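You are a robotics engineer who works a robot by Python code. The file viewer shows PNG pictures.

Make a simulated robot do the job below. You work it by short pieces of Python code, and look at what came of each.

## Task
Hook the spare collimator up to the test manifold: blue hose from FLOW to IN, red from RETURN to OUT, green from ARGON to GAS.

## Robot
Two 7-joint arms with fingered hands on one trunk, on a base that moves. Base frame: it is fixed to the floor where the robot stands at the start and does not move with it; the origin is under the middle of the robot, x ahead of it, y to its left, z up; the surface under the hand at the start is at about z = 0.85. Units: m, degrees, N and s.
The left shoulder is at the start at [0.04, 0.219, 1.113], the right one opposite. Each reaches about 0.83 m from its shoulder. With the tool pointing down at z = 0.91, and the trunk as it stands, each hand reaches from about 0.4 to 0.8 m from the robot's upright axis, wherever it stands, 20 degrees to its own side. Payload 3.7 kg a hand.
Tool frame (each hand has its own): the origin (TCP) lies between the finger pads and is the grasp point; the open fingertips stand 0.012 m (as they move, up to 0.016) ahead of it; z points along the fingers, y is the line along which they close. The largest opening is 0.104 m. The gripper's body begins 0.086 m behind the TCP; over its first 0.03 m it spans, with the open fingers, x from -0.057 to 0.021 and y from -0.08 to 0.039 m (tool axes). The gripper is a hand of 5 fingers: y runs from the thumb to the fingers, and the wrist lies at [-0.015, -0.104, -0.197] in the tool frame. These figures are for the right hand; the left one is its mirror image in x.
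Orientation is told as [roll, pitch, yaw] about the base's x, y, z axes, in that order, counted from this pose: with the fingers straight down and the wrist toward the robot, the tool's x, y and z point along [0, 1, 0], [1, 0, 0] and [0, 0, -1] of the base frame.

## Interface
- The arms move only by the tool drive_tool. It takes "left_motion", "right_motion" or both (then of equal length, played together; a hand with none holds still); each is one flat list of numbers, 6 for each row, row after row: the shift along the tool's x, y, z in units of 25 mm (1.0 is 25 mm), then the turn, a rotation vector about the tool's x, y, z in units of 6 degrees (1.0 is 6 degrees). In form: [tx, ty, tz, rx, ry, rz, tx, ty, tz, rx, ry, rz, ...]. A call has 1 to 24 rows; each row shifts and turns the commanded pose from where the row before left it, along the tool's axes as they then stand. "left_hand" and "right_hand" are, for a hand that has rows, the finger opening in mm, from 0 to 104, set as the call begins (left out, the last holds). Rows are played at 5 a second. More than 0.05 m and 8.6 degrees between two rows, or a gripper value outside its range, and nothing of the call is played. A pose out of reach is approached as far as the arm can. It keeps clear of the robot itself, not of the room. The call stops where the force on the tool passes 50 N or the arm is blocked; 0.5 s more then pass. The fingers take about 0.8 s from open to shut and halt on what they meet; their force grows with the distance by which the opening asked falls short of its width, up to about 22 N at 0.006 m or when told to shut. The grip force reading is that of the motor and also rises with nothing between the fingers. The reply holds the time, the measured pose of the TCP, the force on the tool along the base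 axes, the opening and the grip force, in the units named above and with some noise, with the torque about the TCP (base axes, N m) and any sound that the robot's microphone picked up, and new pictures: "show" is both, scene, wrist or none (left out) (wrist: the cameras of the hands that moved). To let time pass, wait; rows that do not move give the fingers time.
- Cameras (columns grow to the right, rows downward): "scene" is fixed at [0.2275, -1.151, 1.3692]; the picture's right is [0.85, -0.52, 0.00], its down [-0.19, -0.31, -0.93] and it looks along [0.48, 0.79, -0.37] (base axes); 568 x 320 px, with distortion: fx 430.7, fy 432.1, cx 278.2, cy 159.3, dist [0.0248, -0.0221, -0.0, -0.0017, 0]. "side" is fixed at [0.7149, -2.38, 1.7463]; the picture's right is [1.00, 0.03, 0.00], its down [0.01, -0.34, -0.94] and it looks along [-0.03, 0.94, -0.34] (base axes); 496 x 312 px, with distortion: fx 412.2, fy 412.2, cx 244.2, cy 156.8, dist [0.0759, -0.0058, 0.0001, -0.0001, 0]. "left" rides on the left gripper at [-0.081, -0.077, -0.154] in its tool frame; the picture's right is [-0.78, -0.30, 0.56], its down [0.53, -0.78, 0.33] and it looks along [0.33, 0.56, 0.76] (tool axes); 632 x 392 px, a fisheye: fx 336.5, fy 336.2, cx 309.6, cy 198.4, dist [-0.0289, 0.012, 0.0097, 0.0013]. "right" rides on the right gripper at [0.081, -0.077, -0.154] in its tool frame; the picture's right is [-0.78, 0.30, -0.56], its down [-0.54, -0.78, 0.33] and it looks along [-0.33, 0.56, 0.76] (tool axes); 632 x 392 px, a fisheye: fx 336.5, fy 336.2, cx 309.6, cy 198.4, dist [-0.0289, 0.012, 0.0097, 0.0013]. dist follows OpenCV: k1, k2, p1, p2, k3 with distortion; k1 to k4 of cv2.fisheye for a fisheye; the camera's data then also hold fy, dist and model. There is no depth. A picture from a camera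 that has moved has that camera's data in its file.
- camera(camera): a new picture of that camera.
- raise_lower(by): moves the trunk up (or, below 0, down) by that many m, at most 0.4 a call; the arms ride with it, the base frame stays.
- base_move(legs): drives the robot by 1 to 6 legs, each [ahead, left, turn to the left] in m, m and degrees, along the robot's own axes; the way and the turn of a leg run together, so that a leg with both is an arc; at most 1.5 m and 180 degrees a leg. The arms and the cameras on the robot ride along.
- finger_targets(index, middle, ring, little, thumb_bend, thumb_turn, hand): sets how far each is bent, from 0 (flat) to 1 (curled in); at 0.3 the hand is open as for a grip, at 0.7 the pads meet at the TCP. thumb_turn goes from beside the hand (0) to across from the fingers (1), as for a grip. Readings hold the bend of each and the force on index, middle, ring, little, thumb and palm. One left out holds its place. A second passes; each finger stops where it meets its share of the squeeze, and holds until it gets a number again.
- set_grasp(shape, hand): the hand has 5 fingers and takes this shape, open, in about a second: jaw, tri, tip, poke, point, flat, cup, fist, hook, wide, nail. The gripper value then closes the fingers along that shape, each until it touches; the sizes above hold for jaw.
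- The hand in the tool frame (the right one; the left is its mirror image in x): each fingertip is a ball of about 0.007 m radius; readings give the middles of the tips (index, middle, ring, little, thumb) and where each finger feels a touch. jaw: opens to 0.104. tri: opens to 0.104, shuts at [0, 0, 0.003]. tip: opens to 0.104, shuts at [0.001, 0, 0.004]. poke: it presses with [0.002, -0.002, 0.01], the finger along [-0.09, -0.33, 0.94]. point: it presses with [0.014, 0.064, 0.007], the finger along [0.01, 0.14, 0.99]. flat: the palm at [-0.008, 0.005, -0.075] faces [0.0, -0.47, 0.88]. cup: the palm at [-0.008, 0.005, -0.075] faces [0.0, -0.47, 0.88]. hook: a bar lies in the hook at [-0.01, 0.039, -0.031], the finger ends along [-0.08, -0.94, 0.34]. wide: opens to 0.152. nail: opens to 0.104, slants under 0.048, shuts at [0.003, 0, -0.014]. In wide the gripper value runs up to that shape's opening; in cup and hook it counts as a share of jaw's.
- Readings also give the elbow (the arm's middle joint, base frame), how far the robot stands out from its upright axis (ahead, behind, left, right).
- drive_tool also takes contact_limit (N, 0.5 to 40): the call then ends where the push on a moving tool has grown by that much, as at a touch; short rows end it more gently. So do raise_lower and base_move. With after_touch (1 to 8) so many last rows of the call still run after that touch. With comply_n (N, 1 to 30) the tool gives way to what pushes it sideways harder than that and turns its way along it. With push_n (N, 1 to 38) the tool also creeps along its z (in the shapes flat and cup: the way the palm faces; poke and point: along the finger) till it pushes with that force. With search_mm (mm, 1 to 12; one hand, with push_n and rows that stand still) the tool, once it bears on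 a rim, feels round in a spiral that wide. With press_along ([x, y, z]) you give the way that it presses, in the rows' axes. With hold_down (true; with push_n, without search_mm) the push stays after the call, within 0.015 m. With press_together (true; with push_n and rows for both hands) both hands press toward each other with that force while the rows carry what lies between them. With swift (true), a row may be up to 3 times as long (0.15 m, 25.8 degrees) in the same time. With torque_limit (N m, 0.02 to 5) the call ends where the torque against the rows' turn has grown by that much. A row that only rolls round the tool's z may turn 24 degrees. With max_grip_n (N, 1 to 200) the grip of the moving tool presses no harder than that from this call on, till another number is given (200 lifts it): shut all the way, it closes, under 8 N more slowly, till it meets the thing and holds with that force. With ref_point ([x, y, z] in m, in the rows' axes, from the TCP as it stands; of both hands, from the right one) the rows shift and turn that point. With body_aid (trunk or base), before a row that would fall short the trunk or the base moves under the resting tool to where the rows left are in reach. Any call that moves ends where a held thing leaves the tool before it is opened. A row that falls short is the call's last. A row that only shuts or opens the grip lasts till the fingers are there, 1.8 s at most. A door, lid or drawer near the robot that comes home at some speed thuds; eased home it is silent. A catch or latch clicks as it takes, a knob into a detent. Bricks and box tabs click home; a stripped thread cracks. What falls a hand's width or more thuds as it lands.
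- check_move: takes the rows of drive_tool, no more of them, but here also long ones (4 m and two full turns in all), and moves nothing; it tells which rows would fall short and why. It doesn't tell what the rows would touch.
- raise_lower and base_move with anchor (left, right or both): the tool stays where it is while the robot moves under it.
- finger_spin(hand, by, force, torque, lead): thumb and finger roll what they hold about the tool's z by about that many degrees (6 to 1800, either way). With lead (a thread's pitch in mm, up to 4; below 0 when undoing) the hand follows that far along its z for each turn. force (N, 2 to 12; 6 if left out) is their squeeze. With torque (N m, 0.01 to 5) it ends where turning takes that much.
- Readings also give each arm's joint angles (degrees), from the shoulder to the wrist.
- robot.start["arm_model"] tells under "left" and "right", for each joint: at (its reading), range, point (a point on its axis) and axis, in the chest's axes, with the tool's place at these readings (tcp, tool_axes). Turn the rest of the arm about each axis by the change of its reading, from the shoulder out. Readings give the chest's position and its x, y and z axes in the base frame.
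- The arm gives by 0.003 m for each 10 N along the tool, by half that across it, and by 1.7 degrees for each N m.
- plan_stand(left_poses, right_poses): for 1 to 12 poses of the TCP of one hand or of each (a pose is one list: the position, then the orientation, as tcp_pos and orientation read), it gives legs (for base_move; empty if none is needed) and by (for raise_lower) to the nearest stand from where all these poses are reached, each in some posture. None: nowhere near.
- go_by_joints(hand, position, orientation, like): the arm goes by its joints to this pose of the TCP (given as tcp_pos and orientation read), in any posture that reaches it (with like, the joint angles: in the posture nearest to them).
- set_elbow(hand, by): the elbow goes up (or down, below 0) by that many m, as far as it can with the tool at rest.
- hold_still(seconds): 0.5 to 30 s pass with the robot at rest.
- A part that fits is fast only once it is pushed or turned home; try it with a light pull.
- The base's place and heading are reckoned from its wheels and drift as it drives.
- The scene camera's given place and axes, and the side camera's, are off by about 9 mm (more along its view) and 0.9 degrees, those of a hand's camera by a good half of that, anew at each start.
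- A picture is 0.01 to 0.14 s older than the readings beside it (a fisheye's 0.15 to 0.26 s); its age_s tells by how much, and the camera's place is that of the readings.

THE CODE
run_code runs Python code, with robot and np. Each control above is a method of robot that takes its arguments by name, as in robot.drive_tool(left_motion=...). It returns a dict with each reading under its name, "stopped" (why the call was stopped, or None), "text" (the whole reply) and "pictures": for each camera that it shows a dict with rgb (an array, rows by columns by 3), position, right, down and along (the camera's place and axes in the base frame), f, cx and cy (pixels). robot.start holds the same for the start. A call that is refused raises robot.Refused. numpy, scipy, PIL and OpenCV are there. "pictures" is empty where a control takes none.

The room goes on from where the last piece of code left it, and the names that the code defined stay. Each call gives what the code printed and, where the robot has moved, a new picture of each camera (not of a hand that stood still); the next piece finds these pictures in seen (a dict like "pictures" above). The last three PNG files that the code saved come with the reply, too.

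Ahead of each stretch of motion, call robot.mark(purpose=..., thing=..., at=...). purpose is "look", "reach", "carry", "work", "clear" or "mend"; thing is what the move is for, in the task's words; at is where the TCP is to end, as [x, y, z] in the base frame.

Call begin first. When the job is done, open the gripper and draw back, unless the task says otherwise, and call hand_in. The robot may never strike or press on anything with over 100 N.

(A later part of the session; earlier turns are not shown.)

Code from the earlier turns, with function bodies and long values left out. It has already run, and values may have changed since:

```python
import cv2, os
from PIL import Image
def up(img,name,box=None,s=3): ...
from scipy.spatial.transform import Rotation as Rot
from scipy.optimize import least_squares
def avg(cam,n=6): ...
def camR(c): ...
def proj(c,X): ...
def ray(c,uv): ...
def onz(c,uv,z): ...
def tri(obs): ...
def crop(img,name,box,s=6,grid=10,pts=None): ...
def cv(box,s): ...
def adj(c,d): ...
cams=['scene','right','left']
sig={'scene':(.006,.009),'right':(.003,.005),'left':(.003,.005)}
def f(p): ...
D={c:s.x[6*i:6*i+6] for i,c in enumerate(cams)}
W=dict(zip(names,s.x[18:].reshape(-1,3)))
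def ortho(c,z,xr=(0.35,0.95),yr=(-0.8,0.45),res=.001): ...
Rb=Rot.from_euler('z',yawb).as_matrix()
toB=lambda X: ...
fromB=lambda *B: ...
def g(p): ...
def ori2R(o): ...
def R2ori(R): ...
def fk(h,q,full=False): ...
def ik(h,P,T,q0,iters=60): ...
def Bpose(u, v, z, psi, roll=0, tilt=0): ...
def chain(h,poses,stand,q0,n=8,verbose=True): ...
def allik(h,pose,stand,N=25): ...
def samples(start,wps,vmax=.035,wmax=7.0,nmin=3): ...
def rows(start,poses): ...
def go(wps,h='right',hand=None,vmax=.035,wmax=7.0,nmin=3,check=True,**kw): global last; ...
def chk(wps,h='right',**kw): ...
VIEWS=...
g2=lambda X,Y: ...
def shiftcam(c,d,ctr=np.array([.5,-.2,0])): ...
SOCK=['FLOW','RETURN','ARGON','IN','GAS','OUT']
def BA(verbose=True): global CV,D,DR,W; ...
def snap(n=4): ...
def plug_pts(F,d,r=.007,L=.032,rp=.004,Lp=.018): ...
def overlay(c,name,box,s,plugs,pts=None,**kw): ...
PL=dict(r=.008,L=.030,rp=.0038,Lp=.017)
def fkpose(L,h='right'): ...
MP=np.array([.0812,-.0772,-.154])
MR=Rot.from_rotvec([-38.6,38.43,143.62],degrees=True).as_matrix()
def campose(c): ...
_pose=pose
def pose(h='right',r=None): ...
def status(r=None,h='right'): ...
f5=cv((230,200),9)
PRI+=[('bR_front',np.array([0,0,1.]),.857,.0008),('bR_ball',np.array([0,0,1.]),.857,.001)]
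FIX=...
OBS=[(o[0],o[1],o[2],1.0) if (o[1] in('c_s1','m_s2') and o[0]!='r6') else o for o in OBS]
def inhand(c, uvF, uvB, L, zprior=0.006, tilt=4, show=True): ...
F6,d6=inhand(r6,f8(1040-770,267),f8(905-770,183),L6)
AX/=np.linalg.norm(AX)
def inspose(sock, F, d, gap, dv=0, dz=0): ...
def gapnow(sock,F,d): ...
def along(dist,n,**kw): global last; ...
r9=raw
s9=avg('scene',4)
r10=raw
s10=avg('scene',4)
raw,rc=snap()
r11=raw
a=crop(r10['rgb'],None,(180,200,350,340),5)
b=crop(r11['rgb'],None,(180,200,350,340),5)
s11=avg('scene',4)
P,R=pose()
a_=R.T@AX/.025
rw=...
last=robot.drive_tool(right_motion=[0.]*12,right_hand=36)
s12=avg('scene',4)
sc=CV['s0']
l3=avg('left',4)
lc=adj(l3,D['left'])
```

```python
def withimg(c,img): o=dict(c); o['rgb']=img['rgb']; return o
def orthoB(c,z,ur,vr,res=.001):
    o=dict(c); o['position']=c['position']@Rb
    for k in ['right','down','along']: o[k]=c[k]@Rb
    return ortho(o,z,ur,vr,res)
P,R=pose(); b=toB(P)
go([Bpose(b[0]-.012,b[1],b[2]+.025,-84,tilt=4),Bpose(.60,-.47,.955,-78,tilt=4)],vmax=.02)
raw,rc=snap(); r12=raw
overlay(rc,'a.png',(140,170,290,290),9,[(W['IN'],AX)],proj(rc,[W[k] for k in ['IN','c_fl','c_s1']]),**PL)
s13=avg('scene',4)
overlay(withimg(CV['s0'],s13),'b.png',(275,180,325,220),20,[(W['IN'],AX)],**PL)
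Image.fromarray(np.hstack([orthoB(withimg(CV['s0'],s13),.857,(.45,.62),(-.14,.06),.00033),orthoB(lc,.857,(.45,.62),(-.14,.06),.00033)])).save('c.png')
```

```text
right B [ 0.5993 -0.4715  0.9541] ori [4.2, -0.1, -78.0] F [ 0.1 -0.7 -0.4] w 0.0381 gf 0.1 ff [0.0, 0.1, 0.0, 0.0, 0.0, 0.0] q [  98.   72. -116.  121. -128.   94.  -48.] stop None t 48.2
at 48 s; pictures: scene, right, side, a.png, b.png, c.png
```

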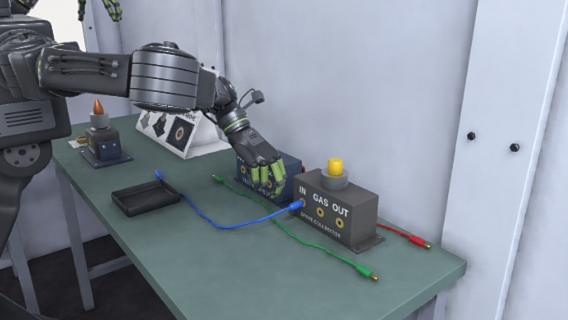

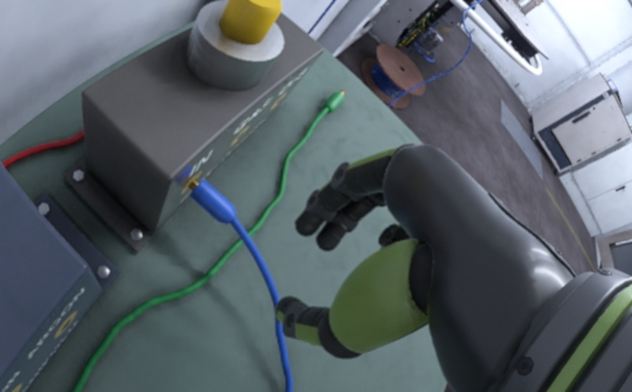

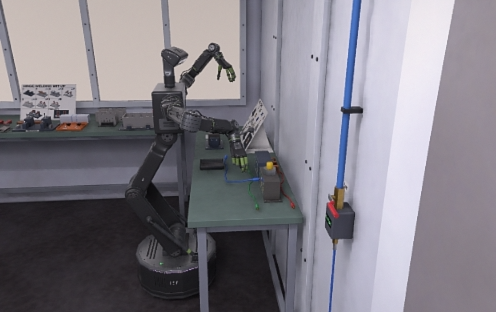

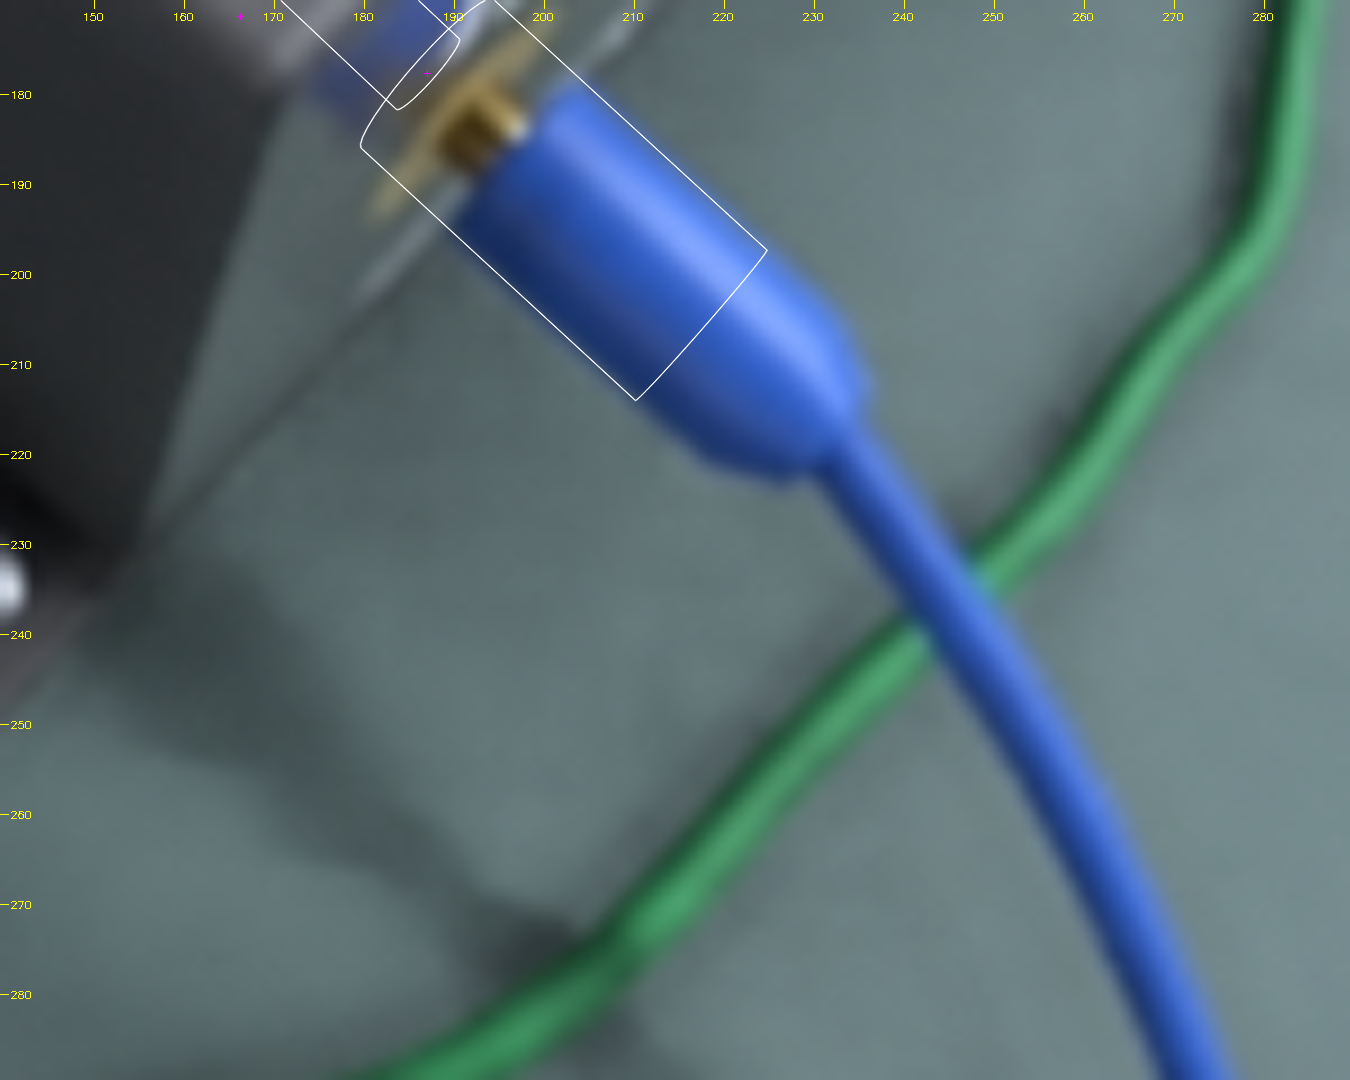

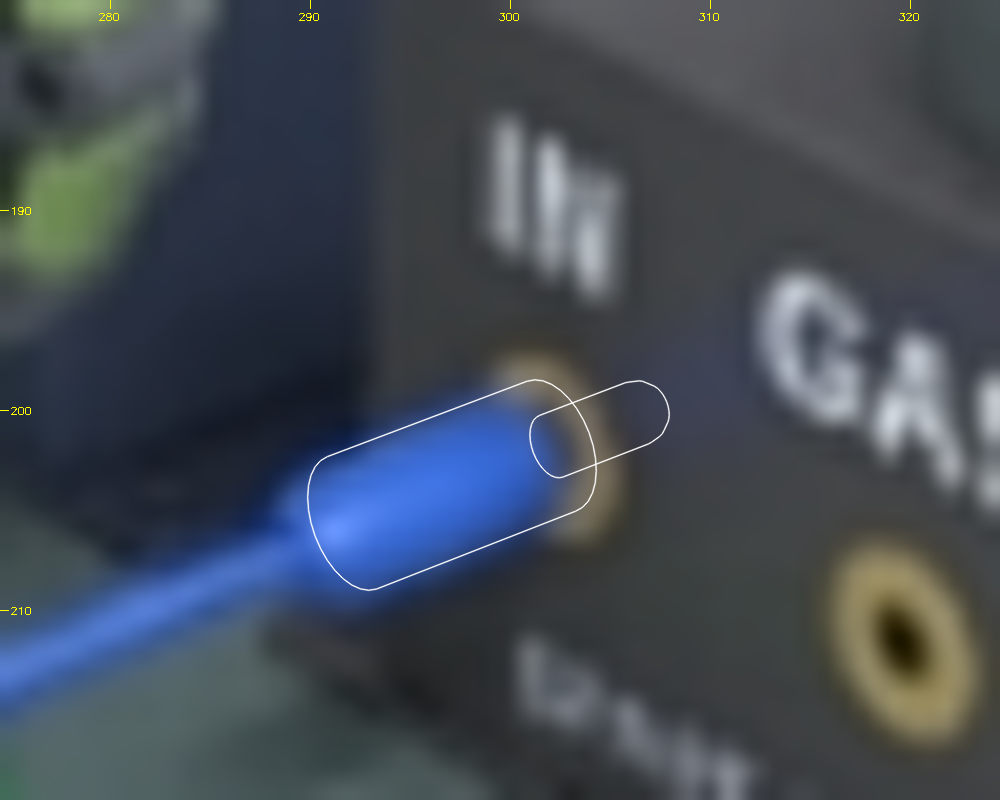

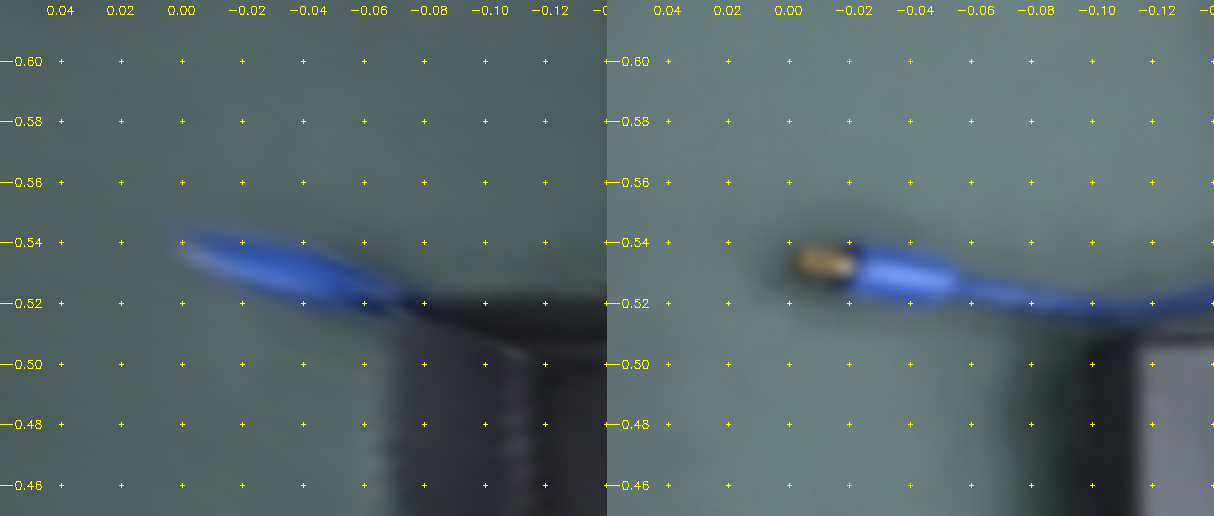

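```python
EST=None
def meas():
    P1,R1=_pose('right',last); P2,R2=campose(robot.camera(camera='right')['pictures']['right'])
    return (P1+P2)/2, Rot.from_matrix([R1,R2]).mean().as_matrix()
def pose(h='right',r=None):
    if h=='right' and r is None: return EST if EST is not None else meas()
    return _pose(h,r)
def setest(pred=None,w=0):
    global EST
    P,R=meas()
    if pred is not None:
        if np.linalg.norm(P-pred[0])<.005: P=P*(1-w)+pred[0]*w
        else: print('!! off target by',toB(P-pred[0]))
    EST=(P,R)
def go(wps,h='right',hand=None,vmax=.035,wmax=7.0,nmin=3,still=1,**kw):
    global last
    st=pose(h); S=samples(st,wps,vmax,wmax,nmin); S=S+[S[-1]]*still; rw=rows(st,S)
    nch=int(np.ceil(len(S)/24)); k=int(np.ceil(len(S)/nch))
    for i in range(nch):
        a={h+'_motion':rw[6*k*i:6*k*(i+1)]}
        if hand is not None and i==0: a[h+'_hand']=hand
        last=robot.drive_tool(**a,**kw)
        if last['stopped']: break
    if h=='right':
        if last['stopped']: setest()
        else: setest(S[-1],.5 if np.linalg.norm(S[-1][0]-st[0])<.1 else .3)
    status(h=h); return last
def handcam(raw):
    # camera model placed at the estimated hand pose
    P,R=pose(); o=dict(raw); o['position']=P+R@MP; o['right'],o['down'],o['along']=(R@MR).T
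    return adj(o,D['right'])
def snap(n=4):
    c=avg('right',n); return c,handcam(c)
setest()
robot.mark(purpose='reach',thing='blue hose, left plug',at=[float(x) for x in fromB(.529,-.0413,.863)])
go([Bpose(.57,-.25,.97,-40,tilt=4),Bpose(.532,-.06,.925,-10,tilt=4),Bpose(.529,-.0413,.888,-7.5,tilt=4)],hand=36,still=2)
raw,rc=snap(); r13=raw; E13=EST
overlay(rc,'a.png',(210,200,350,330),9,[(fromB(.5315,-.021,.857),fromB(.13,1,0))],**PL)
```

```text
right B [ 0.5299 -0.0394  0.8872] ori [3.7, -0.0, -7.4] F [0.9 0.3 0.1] w 0.0381 gf 0.2 ff [0.0, 0.0, 0.0, 0.0, 0.0, 0.0] q [  85.    6. -117.  124. -140.   93.  -45.] stop None t 51.8
at 52 s; pictures: scene, right, side, a.png
```

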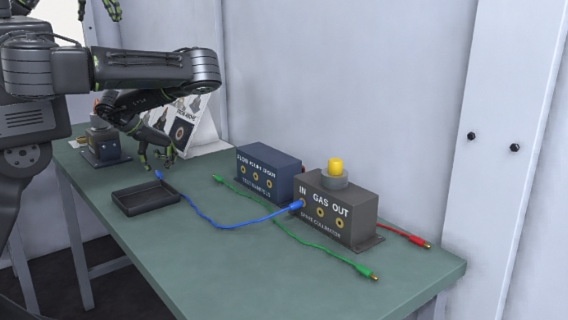

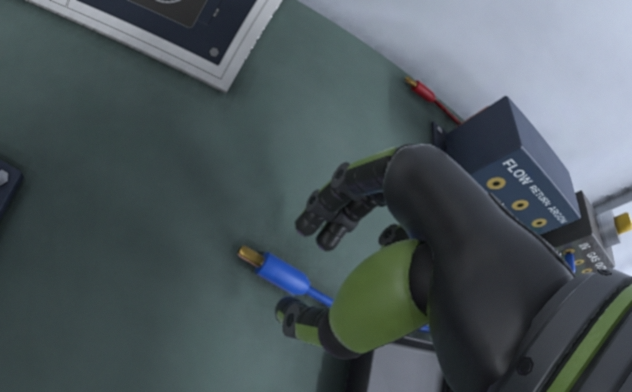

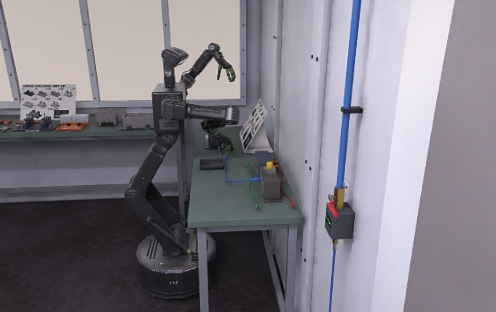

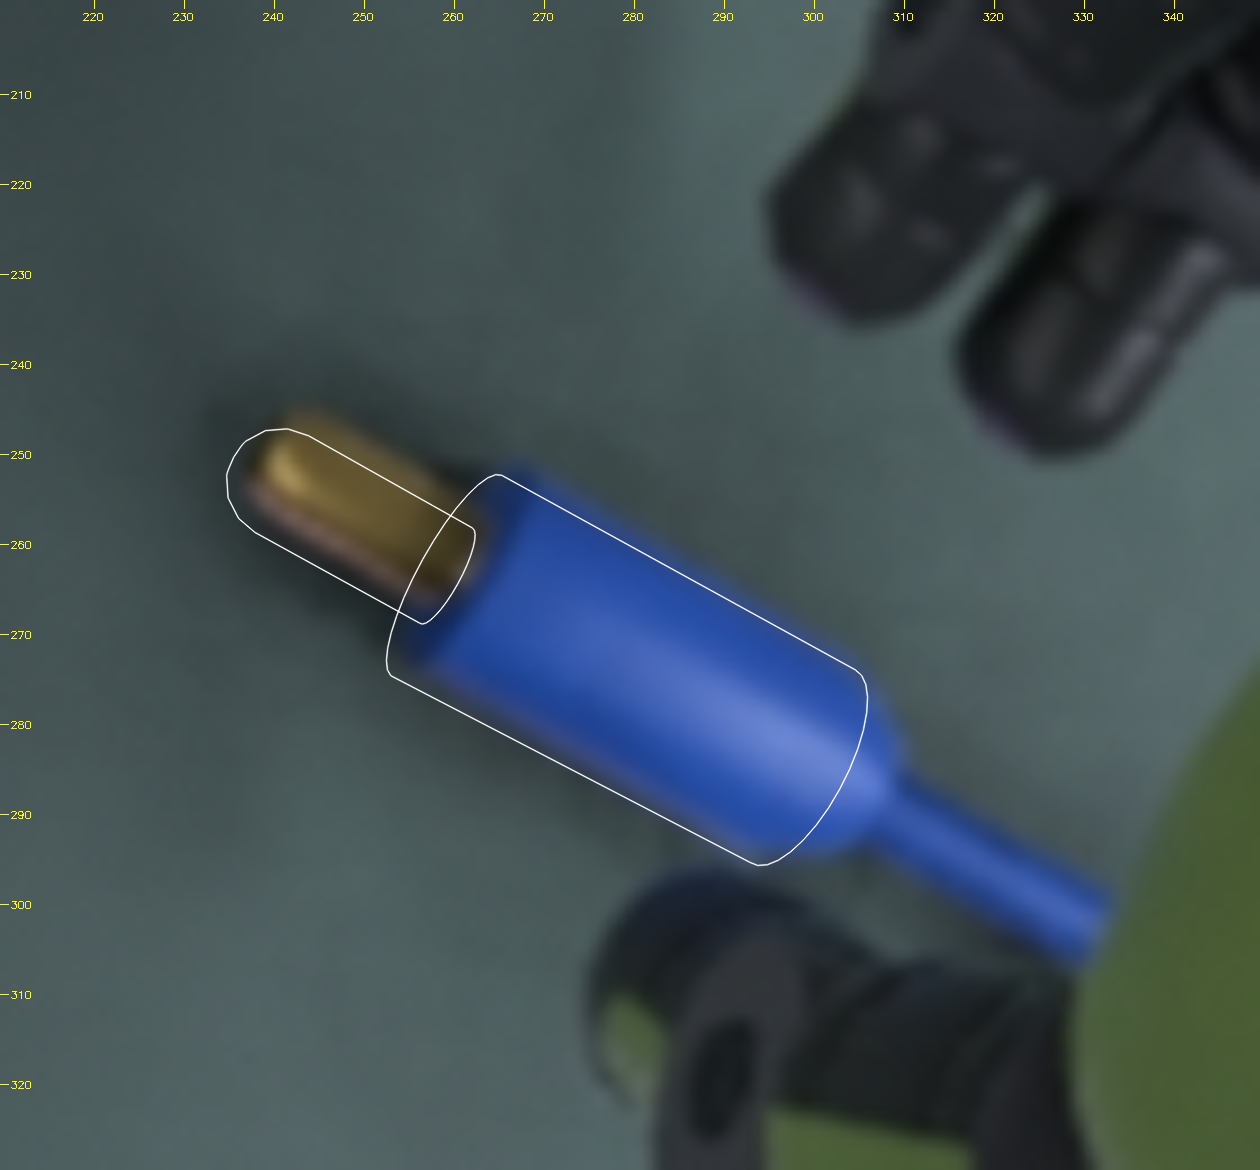

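```python
def ring(img,uv,rad):
    x,y=int(round(uv[0])),int(round(uv[1])); y0,x0=max(y-rad,0),max(x-rad,0)
    p=img[y0:y+rad+1,x0:x+rad+1].astype(float); yl=(p[...,0]+p[...,1])/2-p[...,2]
    s=8; yl=cv2.resize(yl,None,fx=s,fy=s,interpolation=cv2.INTER_CUBIC); bg=np.percentile(yl,20); m=(yl>(bg+yl.max())/2).astype(np.uint8)
    cs,_=cv2.findContours(m,cv2.RETR_EXTERNAL,cv2.CHAIN_APPROX_NONE); c=max(cs,key=cv2.contourArea); M=cv2.moments(cv2.convexHull(c))
    return np.array([x0+(M['m10']/M['m00']+.5)/s-.5,y0+(M['m01']/M['m00']+.5)/s-.5])
def addview(name,raw):
    P,R=pose(); o=dict(raw); o['position']=P+R@MP; o['right'],o['down'],o['along']=(R@MR).T; VIEWS[name]=('right',o,False)
addview('r13',r13); pts=[]
for k in SOCK[:3]:
    p=proj(rc,W[k])[0]; q=ring(r13['rgb'],p,13); print(k,np.round(p,1),np.round(q,1)); OBS.append(('r13',k,q,.4)); pts.append(q)
crop(r13['rgb'],'b.png',(460,150,620,290),7,10,pts)
def ontable(c,uvF,uvB,z=.857):
    F=onz(c,uvF,z); Bk=onz(c,uvB,z); d=(F-Bk)/np.linalg.norm(F-Bk); db=d@Rb
    psi=np.degrees(np.arctan2(-db[0],db[1])); print('front',toB(F),'psi %.1f'%psi,'len %.4f'%np.linalg.norm(F-Bk)); return F,d,psi
f9=cv((210,200),9)
Fw,dw,psi=ontable(rc,f9(458,566),f9(885,800))
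def grip(Fw,dw,psi,back=.0205,tilt=3):
    global last
    g=toB(Fw-back*dw)
    go([Bpose(g[0],g[1],.874,psi,tilt=tilt),Bpose(g[0],g[1],.857,psi,tilt=tilt)],vmax=.005,contact_limit=2.0,still=0)
    if not last['stopped']: print('no touch')
    last=robot.drive_tool(right_motion=[0.]*18,right_hand=0); setest(); status(); print(last['right_fingertips'])
grip(Fw,dw,psi)
raw,rc=snap(); r14=raw; L14=last
crop(raw['rgb'],'a.png',(230,200,370,330),9)
```

```text
FLOW [493.8 183.3] [495.7 182.8]
RETURN [518.1 205. ] [519.8 204.5]
ARGON [537.1 222.8] [538.7 222.4]
front [ 0.5325 -0.0217  0.857 ] psi -8.1 len 0.0366
right B [ 0.5285 -0.0413  0.864 ] ori [3.2, 0.3, -8.0] F [-0.6 -0.1  0.7] w 0.0382 gf 0.0 ff [0.0, 0.2, 0.0, 0.0, 0.0, 0.0] q [  83.    6. -120.  121. -143.   92.  -44.] stop stopped in row 8 (right hand): the force on the tool changed by as much as was asked; the commanded pose now lies on the row's line, as far along as the tool got t 53.8
right B [ 0.5283 -0.0412  0.8641] ori [3.1, 0.4, -8.0] F [-0.4 -0.4  2.2] w 0.0097 gf 21.9 ff [9.1, 8.0, 0.0, 0.0, 18.6, 0.0] q [  83.    6. -120.  121. -143.   92.  -44.] stop None t 55.9
  > right_touch: [[0.0089, 0.0045, 0.0048], [-0.0079, 0.0046, 0.0041], -, -, [-0.0002, -0.0113, 0.0042]]
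[[0.0084, 0.0083, 0.0039], [-0.0107, 0.0076, 0.0029], [-0.0252, -0.007, -0.0589], [-0.0356, -0.0079, -0.0646], [-0.0001, -0.0161, 0.0035]]
at 56 s; pictures: scene, right, side, b.png, a.png
```

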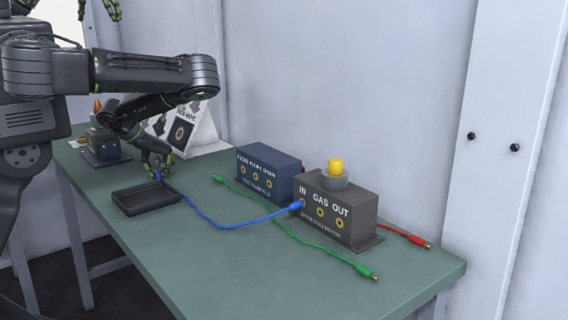

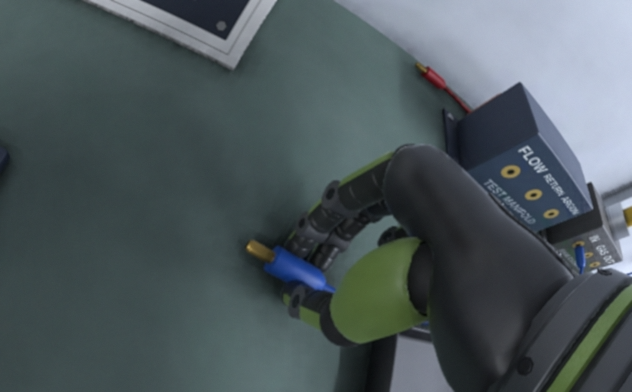

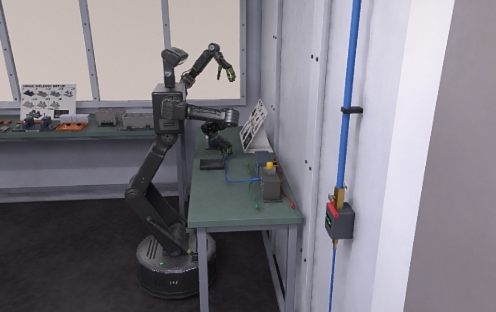

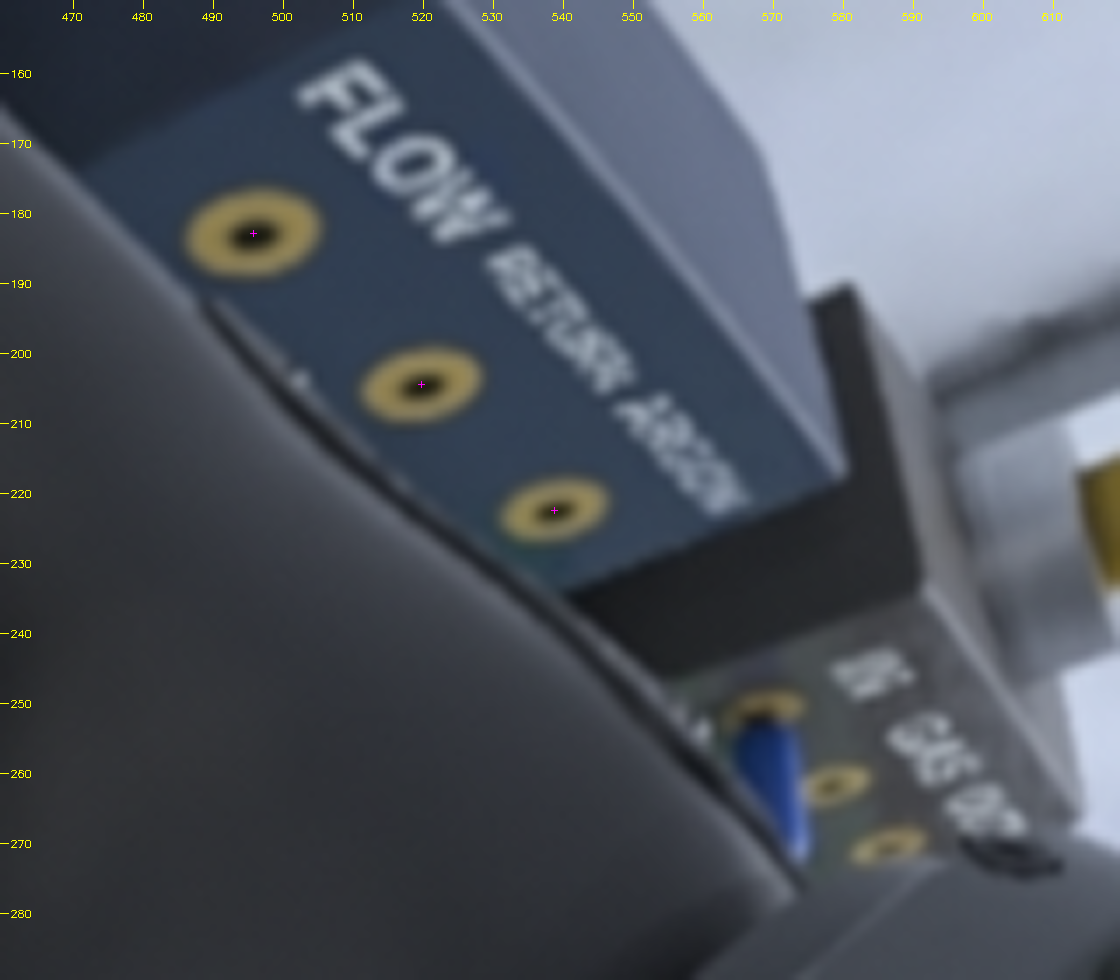

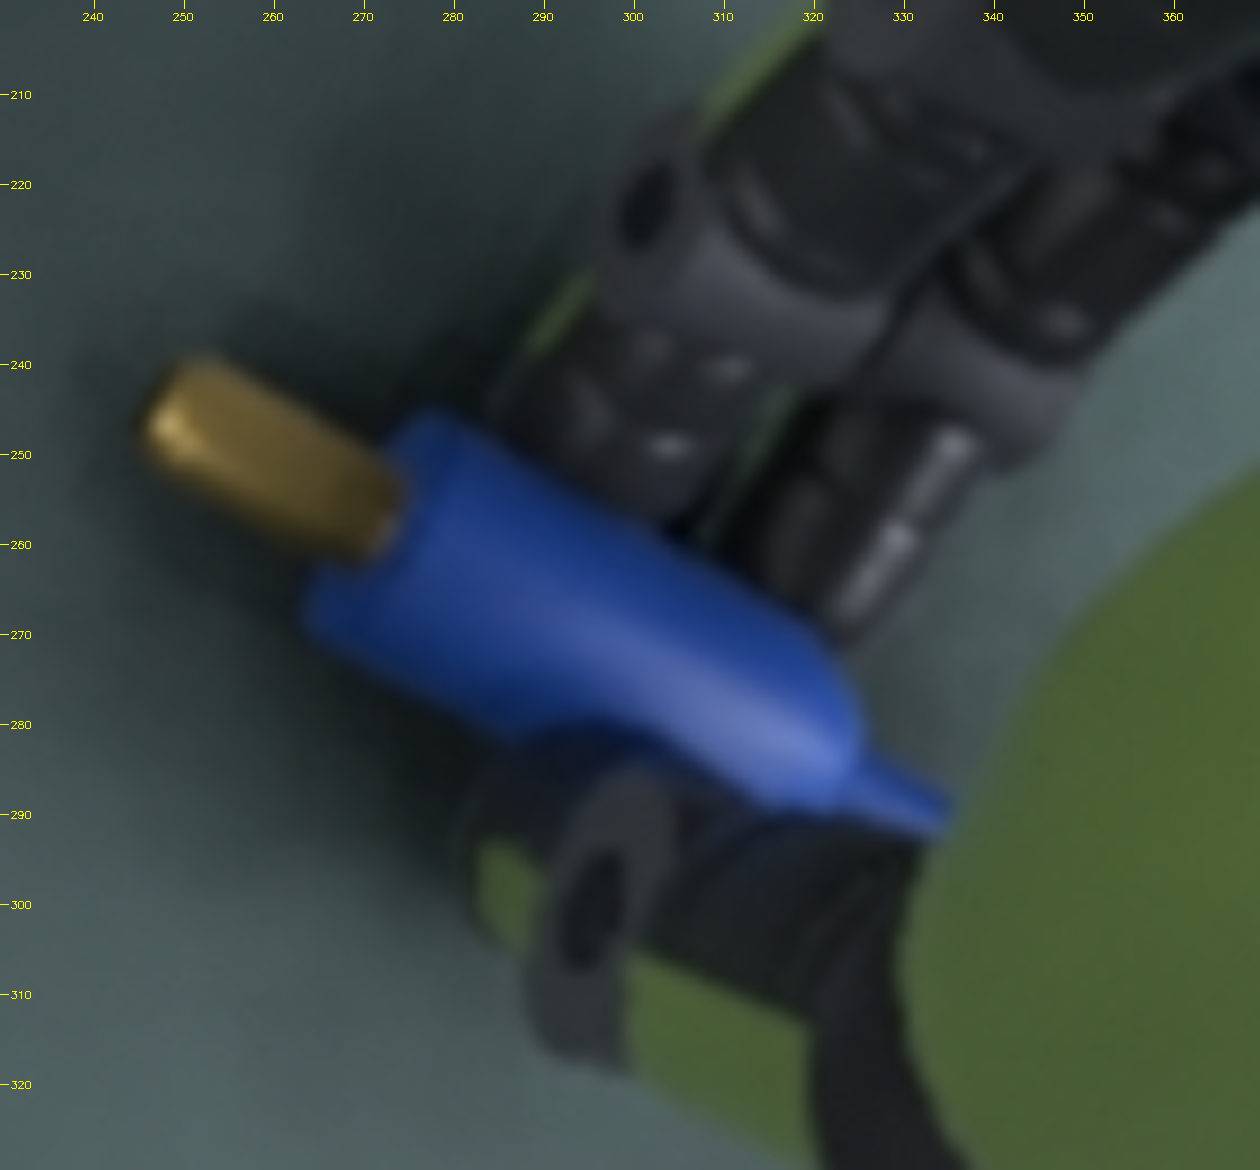

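```python
addview('r14',r14)
for k in SOCK[:3]+['GAS']:
    p=proj(rc,W[k])[0]; q=ring(r14['rgb'],p,13 if k!='GAS' else 7); print(k,np.round(p,1),np.round(q,1)); OBS.append(('r14',k,q,.4 if k!='GAS' else .7))
f10=cv((460,150),7); OBS+=[('r13','GAS',f10(831,786),.5),('r13','OUT',f10(890,847),.6)]
import inspect
robot.mark(purpose='carry',thing='blue hose to FLOW',at=[float(x) for x in fromB(.67,-.241,.905)])
wp=[Bpose(.532,-.05,.905,-14,tilt=3),Bpose(.565,-.15,.955,-55,tilt=3),Bpose(.595,-.241,.908,-88,tilt=3)]
chk(wp,vmax=.025)
go(wp,vmax=.025,still=2)
raw,rc=snap(); r15=raw; L15=last
crop(raw['rgb'],'a.png',(60,20,380,392),3,20,proj(rc,[W[k] for k in ['FLOW','RETURN','ARGON','m_fl','m_fr','m_s1','m_s0']]))
crop(raw['rgb'],'b.png',(230,200,370,330),9); print(last['right_fingertips'])
```

```text
FLOW [508.2 171.6] [510.2 171.2]
RETURN [531.2 194.7] [533.  194.2]
ARGON [549.  213.6] [550.8 213.3]
GAS [585.3 255. ] [588.8 254.7]
14 rows
every row is in reach
right fingertips at the last pose, as now bent (base frame): [[0.627, -0.185, 0.903], [0.608, -0.187, 0.903], [0.588, -0.175, 0.965], [0.577, -0.175, 0.97], [0.615, -0.161, 0.904]]
right B [ 0.5936 -0.2412  0.9074] ori [3.3, -0.1, -88.2] F [0.1 0.3 0.6] w 0.0094 gf 15.4 ff [6.1, 8.6, 0.1, 0.1, 13.5, 0.0] q [  95.   24. -121.  112. -102.   98.   -2.] stop None t 59.5
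  > right_touch: [[0.0084, 0.0026, 0.0043], [-0.0078, 0.0045, 0.0044], -, -, [-0.0003, -0.0111, 0.0036]]
[[0.0095, 0.0083, 0.0036], [-0.0097, 0.0076, 0.0041], [-0.0253, -0.0049, -0.065], [-0.0369, -0.0057, -0.0694], [-0.0001, -0.0161, 0.0035]]
at 60 s; pictures: scene, right, side, a.png, b.png
```

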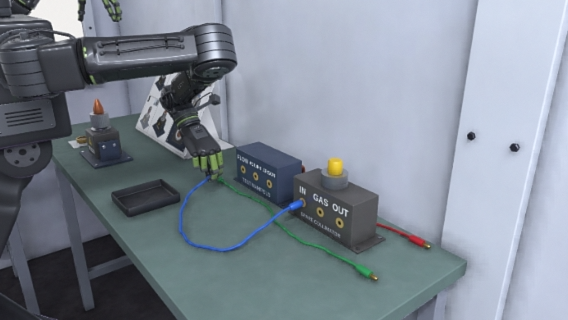

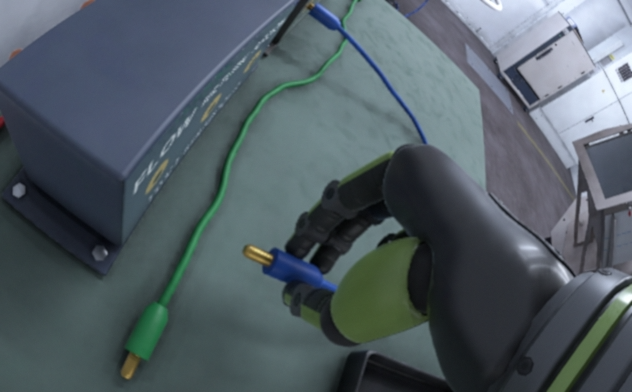

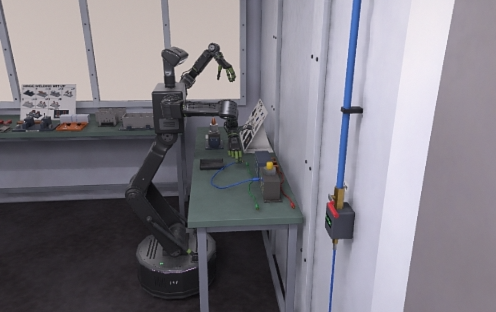

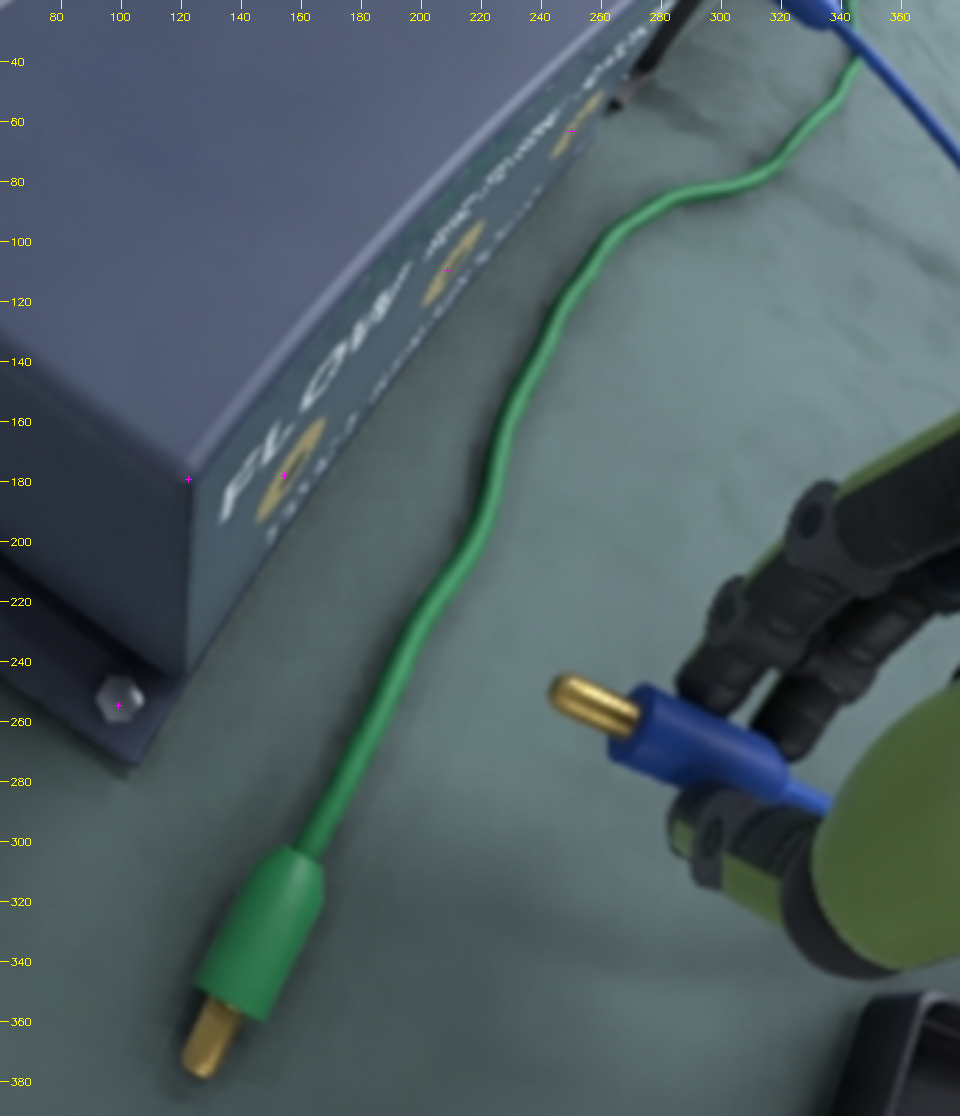

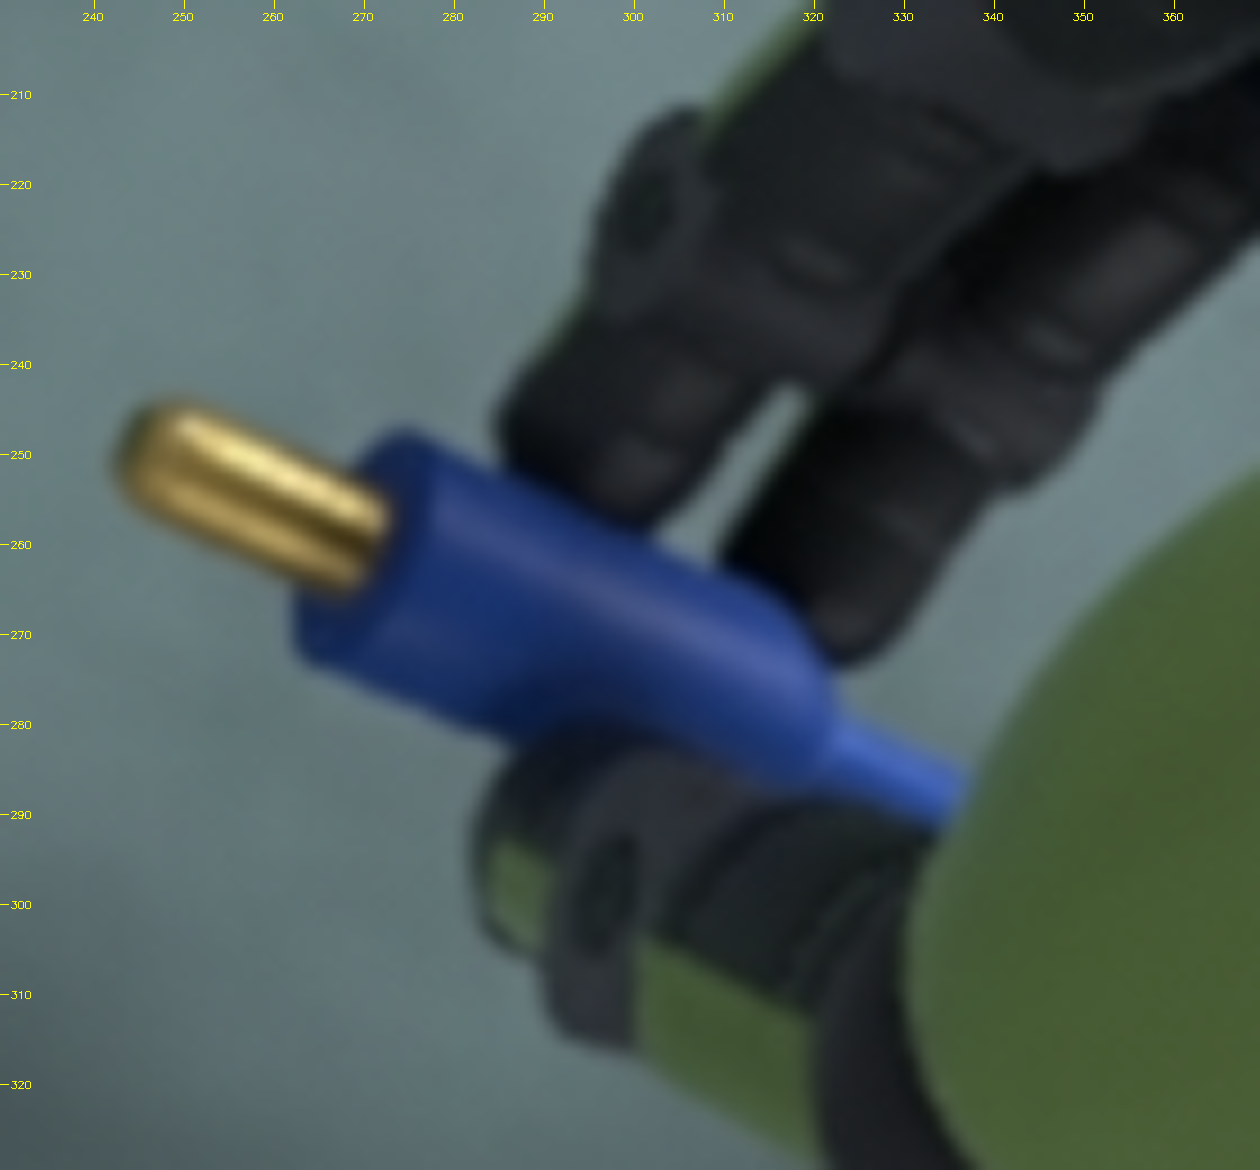

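```python
addview('r15',r15); f11=cv((60,20),3)
for k,p in [('FLOW',(290,470)),('RETURN',(453,263)),('ARGON',(577,126))]: OBS.append(('r15',k,f11(*p),.6))
OBS+=[('r15','m_s1',f11(120,699),.5),('r15','gL_front',f11(229,1001),.8),('r15','gL_tip',f11(198,1072),1.2),('r15','gL_back',f11(308,853),1.2)]
OBS=[(o[0],o[1],o[2],1.0) if (o[1]=='m_s1' and o[0]!='r15') else o for o in OBS]
PRI+=[('gL_front',np.array([0,0,1.]),.857,.001)]
src=inspect.getsource(BA) if False else None
VS=dict(p=.0009,r=.002)
def BA(verbose=True):
    global D,W,DR,CV
    vs=list(VIEWS); nm=sorted({o[1] for o in OBS}); nv=len(vs)
    X0=[W[k] if k in W else tri([(VIEWS[o[0]][1],o[2]) for o in OBS if o[1]==k])[0] for k in nm]
    byv={v:[o for o in OBS if o[0]==v] for v in vs}
    def mk(p):
        C={}
        for i,v in enumerate(vs):
            cn,c,pre=VIEWS[v]; j=cams.index(cn); c=adj(c,p[6*j:6*j+6]+p[21+6*i:27+6*i])
            C[v]=shiftcam(c,p[18:21]) if pre else c
        return C
    def f(p):
        C=mk(p); X=p[21+6*nv:].reshape(-1,3); r=[]; Xd=dict(zip(nm,X))
        for v in vs:
            if byv[v]: r.append(((proj(C[v],[Xd[o[1]] for o in byv[v]])-[o[2] for o in byv[v]])/np.array([o[3] for o in byv[v]])[:,None]).ravel())
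        for v,x,uv,sg in FIX:
            cn,c,pre=VIEWS[v]; cc=adj(c,p[6:12]) if cn=='right' else C[v]
            r.append((proj(cc,x)[0]-uv)/sg)
        for i,c in enumerate(cams): r+= [p[6*i:6*i+3]/sig[c][0],p[6*i+3:6*i+6]/sig[c][1]]
        r.append(p[18:21]/[.005,.005,.006]); e=p[21:21+6*nv].reshape(-1,6); r+=[e[:,:3].ravel()/VS['p'],e[:,3:].ravel()/VS['r']]
        Sx=np.array([Xd[k] for k in SOCK]); r.append((Sx[:,2]-Sx[:,2].mean())/.0002)
        for a in (0,1,3,4): r.append([(np.linalg.norm(Sx[a]-Sx[a+1])-.06)/.0002])
        for k,ax,val,sg in PRI: r.append([(Xd[k]@ax-val)/sg])
        return np.concatenate(r)
    s=least_squares(f,np.r_[np.concatenate([D[c] for c in cams]),DR,np.zeros(6*nv),np.ravel(X0)],loss='soft_l1',f_scale=2,x_scale=1e-3,max_nfev=12)
    p=s.x; CV=mk(p); DR=p[18:21]
    for i,c in enumerate(cams): D[c]=p[6*i:6*i+6]
    W.update(dict(zip(nm,p[21+6*nv:].reshape(-1,3))))
    if verbose:
        print('right',np.round(D['right'],4),'drift',np.round(DR,4),'cost',round(s.cost,1))
        for k in SOCK+['m_s1','c_s1','gL_front','gL_back','rL_tip']: print(k,toB(W[k]))
        print('bad',[(o[0],o[1],np.round(proj(CV[o[0]],W[o[1]])[0]-o[2],1)) for o in OBS if np.abs(proj(CV[o[0]],W[o[1]])[0]-o[2]).max()>2*o[3]])
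        print('fix',[np.round(proj(adj(VIEWS[v][1],D['right']) if v[0]=='r' else CV[v],x)[0]-uv,1) for v,x,uv,sg in FIX])
        print('view corr',{v:np.round(p[21+6*i:24+6*i]*1000,1).tolist() for i,v in enumerate(vs)})
BA()
def handfromcam(c):
    Rc=camR(c)@Rot.from_rotvec(D['right'][3:]).as_matrix().T; pos=c['position']-Rc@D['right'][:3]; R=Rc@MR.T
    return pos-R@MP,R
print(toB(handfromcam(CV['r15'])[0]),toB(EST[0]))
def toolcam():
    o=dict(r15); o['position']=MP.copy(); o['right'],o['down'],o['along']=MR.T; return adj(o,D['right'])
def inhand(uvF,uvB,uvE,zprior=.007,zs=.001,tilt=3,ps=2.5,ymid=None,show=True):
    cc=toolcam()
    def parts(p): return p[:3],np.array([np.cos(p[4])*np.cos(p[3]),np.sin(p[3])*np.cos(p[4]),np.sin(p[4])])
    def f(p):
        F,d=parts(p); at=lambda x:F+(x-F[0])*d/d[0]
        r=list((proj(cc,F)[0]-uvF)/.7)+list((proj(cc,F+LB*d)[0]-uvB)/.7)
        if uvE is not None: r+=list((proj(cc,F-LE*d)[0]-uvE)/.8)
        r+=[(at(.002)[2]-zprior)/zs,(p[4]-np.radians(tilt))/np.radians(ps)]
        if ymid is not None: r.append((at(.002)[1]-ymid)/.001)
        return r
    s=least_squares(f,[.02,0,.007,0,.07],x_scale=.001); F,d=parts(s.x)
    if show: print('front',np.round(F,4),'yaw %.1f pitch %.1f'%tuple(np.degrees(s.x[3:])),'tip',np.round(F+.017*d,4),np.round(s.fun,1))
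    return F,d
LB,LE=.0132,.0362
inhand(f5(370,520),f5(205,420),f5(855,783),zs=.0005,ps=.5,ymid=-.004)
F15,d15=inhand(f5(357,547),f5(176,457),f5(835,752),ymid=-.004)
def showhand(raw,F,d,name='a.png'):
    o=toolcam(); o['rgb']=raw['rgb']; overlay(o,name,(230,200,370,330),9,[(F,d)],**PL)
showhand(r15,F15,d15)
```

```text
right [ 0.0012 -0.0035  0.0018  0.0021 -0.0031 -0.0037] drift [ 0.0011 -0.0059 -0.0036] cost 33.8
FLOW [ 0.6913 -0.2417  0.8977]
RETURN [ 0.6912 -0.3017  0.8977]
ARGON [ 0.6912 -0.3617  0.8976]
IN [ 0.6911 -0.4917  0.8977]
GAS [ 0.6911 -0.5517  0.8977]
OUT [ 0.6913 -0.6116  0.8977]
m_s1 [ 0.7011 -0.1965  0.8531]
c_s1 [ 0.7006 -0.4474  0.8537]
gL_front [ 0.6521 -0.1549  0.8569]
gL_back [ 0.6516 -0.1901  0.8577]
rL_tip [ 0.8182 -0.1363  0.8585]
bad [('r14', 'GAS', array([-1.7,  0. ]))]
fix [array([ 0.1, -0.3]), array([ 1.7, -1.3]), array([ 0.8, -3.1]), array([0.3, 0.3]), array([ 1.1, -0.4]), array([-1. ,  0.8]), array([-0.4, -3.3])]
view corr {'s0': [-0.0, 0.1, 0.2], 'r0': [0.3, 0.1, -0.4], 'l0': [0.2, -0.1, -0.1], 'l1': [-0.2, 0.1, 0.2], 'l2': [-0.2, -0.1, -0.1], 'r2': [-0.2, 0.2, 0.0], 'r3': [-0.1, 0.9, -0.1], 'r4': [-0.3, -0.6, -0.0], 'r5': [0.0, -0.0, 0.0], 'r6': [0.6, 0.1, 0.0], 'r13': [-0.1, 0.2, 0.1], 'r14': [0.0, 0.1, 0.1], 'r15': [-0.6, 0.4, 0.1]}
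[ 0.5938 -0.2406  0.9068] [ 0.5936 -0.2412  0.9074]
front [ 0.0194 -0.0031  0.0078] yaw 0.6 pitch 3.2 tip [ 0.0364 -0.0029  0.0087] [ 1.8  0.7 -0.9 -0.2 -1.4 -0.2 -0.4  0.3  0.8]
front [ 0.0202 -0.0051  0.0075] yaw -5.3 pitch 1.8 tip [ 0.0371 -0.0067  0.0081] [ 0.6 -0.2 -0.7  0.2  0.1  0.4 -0.  -0.5  0.6]
at 60 s; pictures: a.png
```

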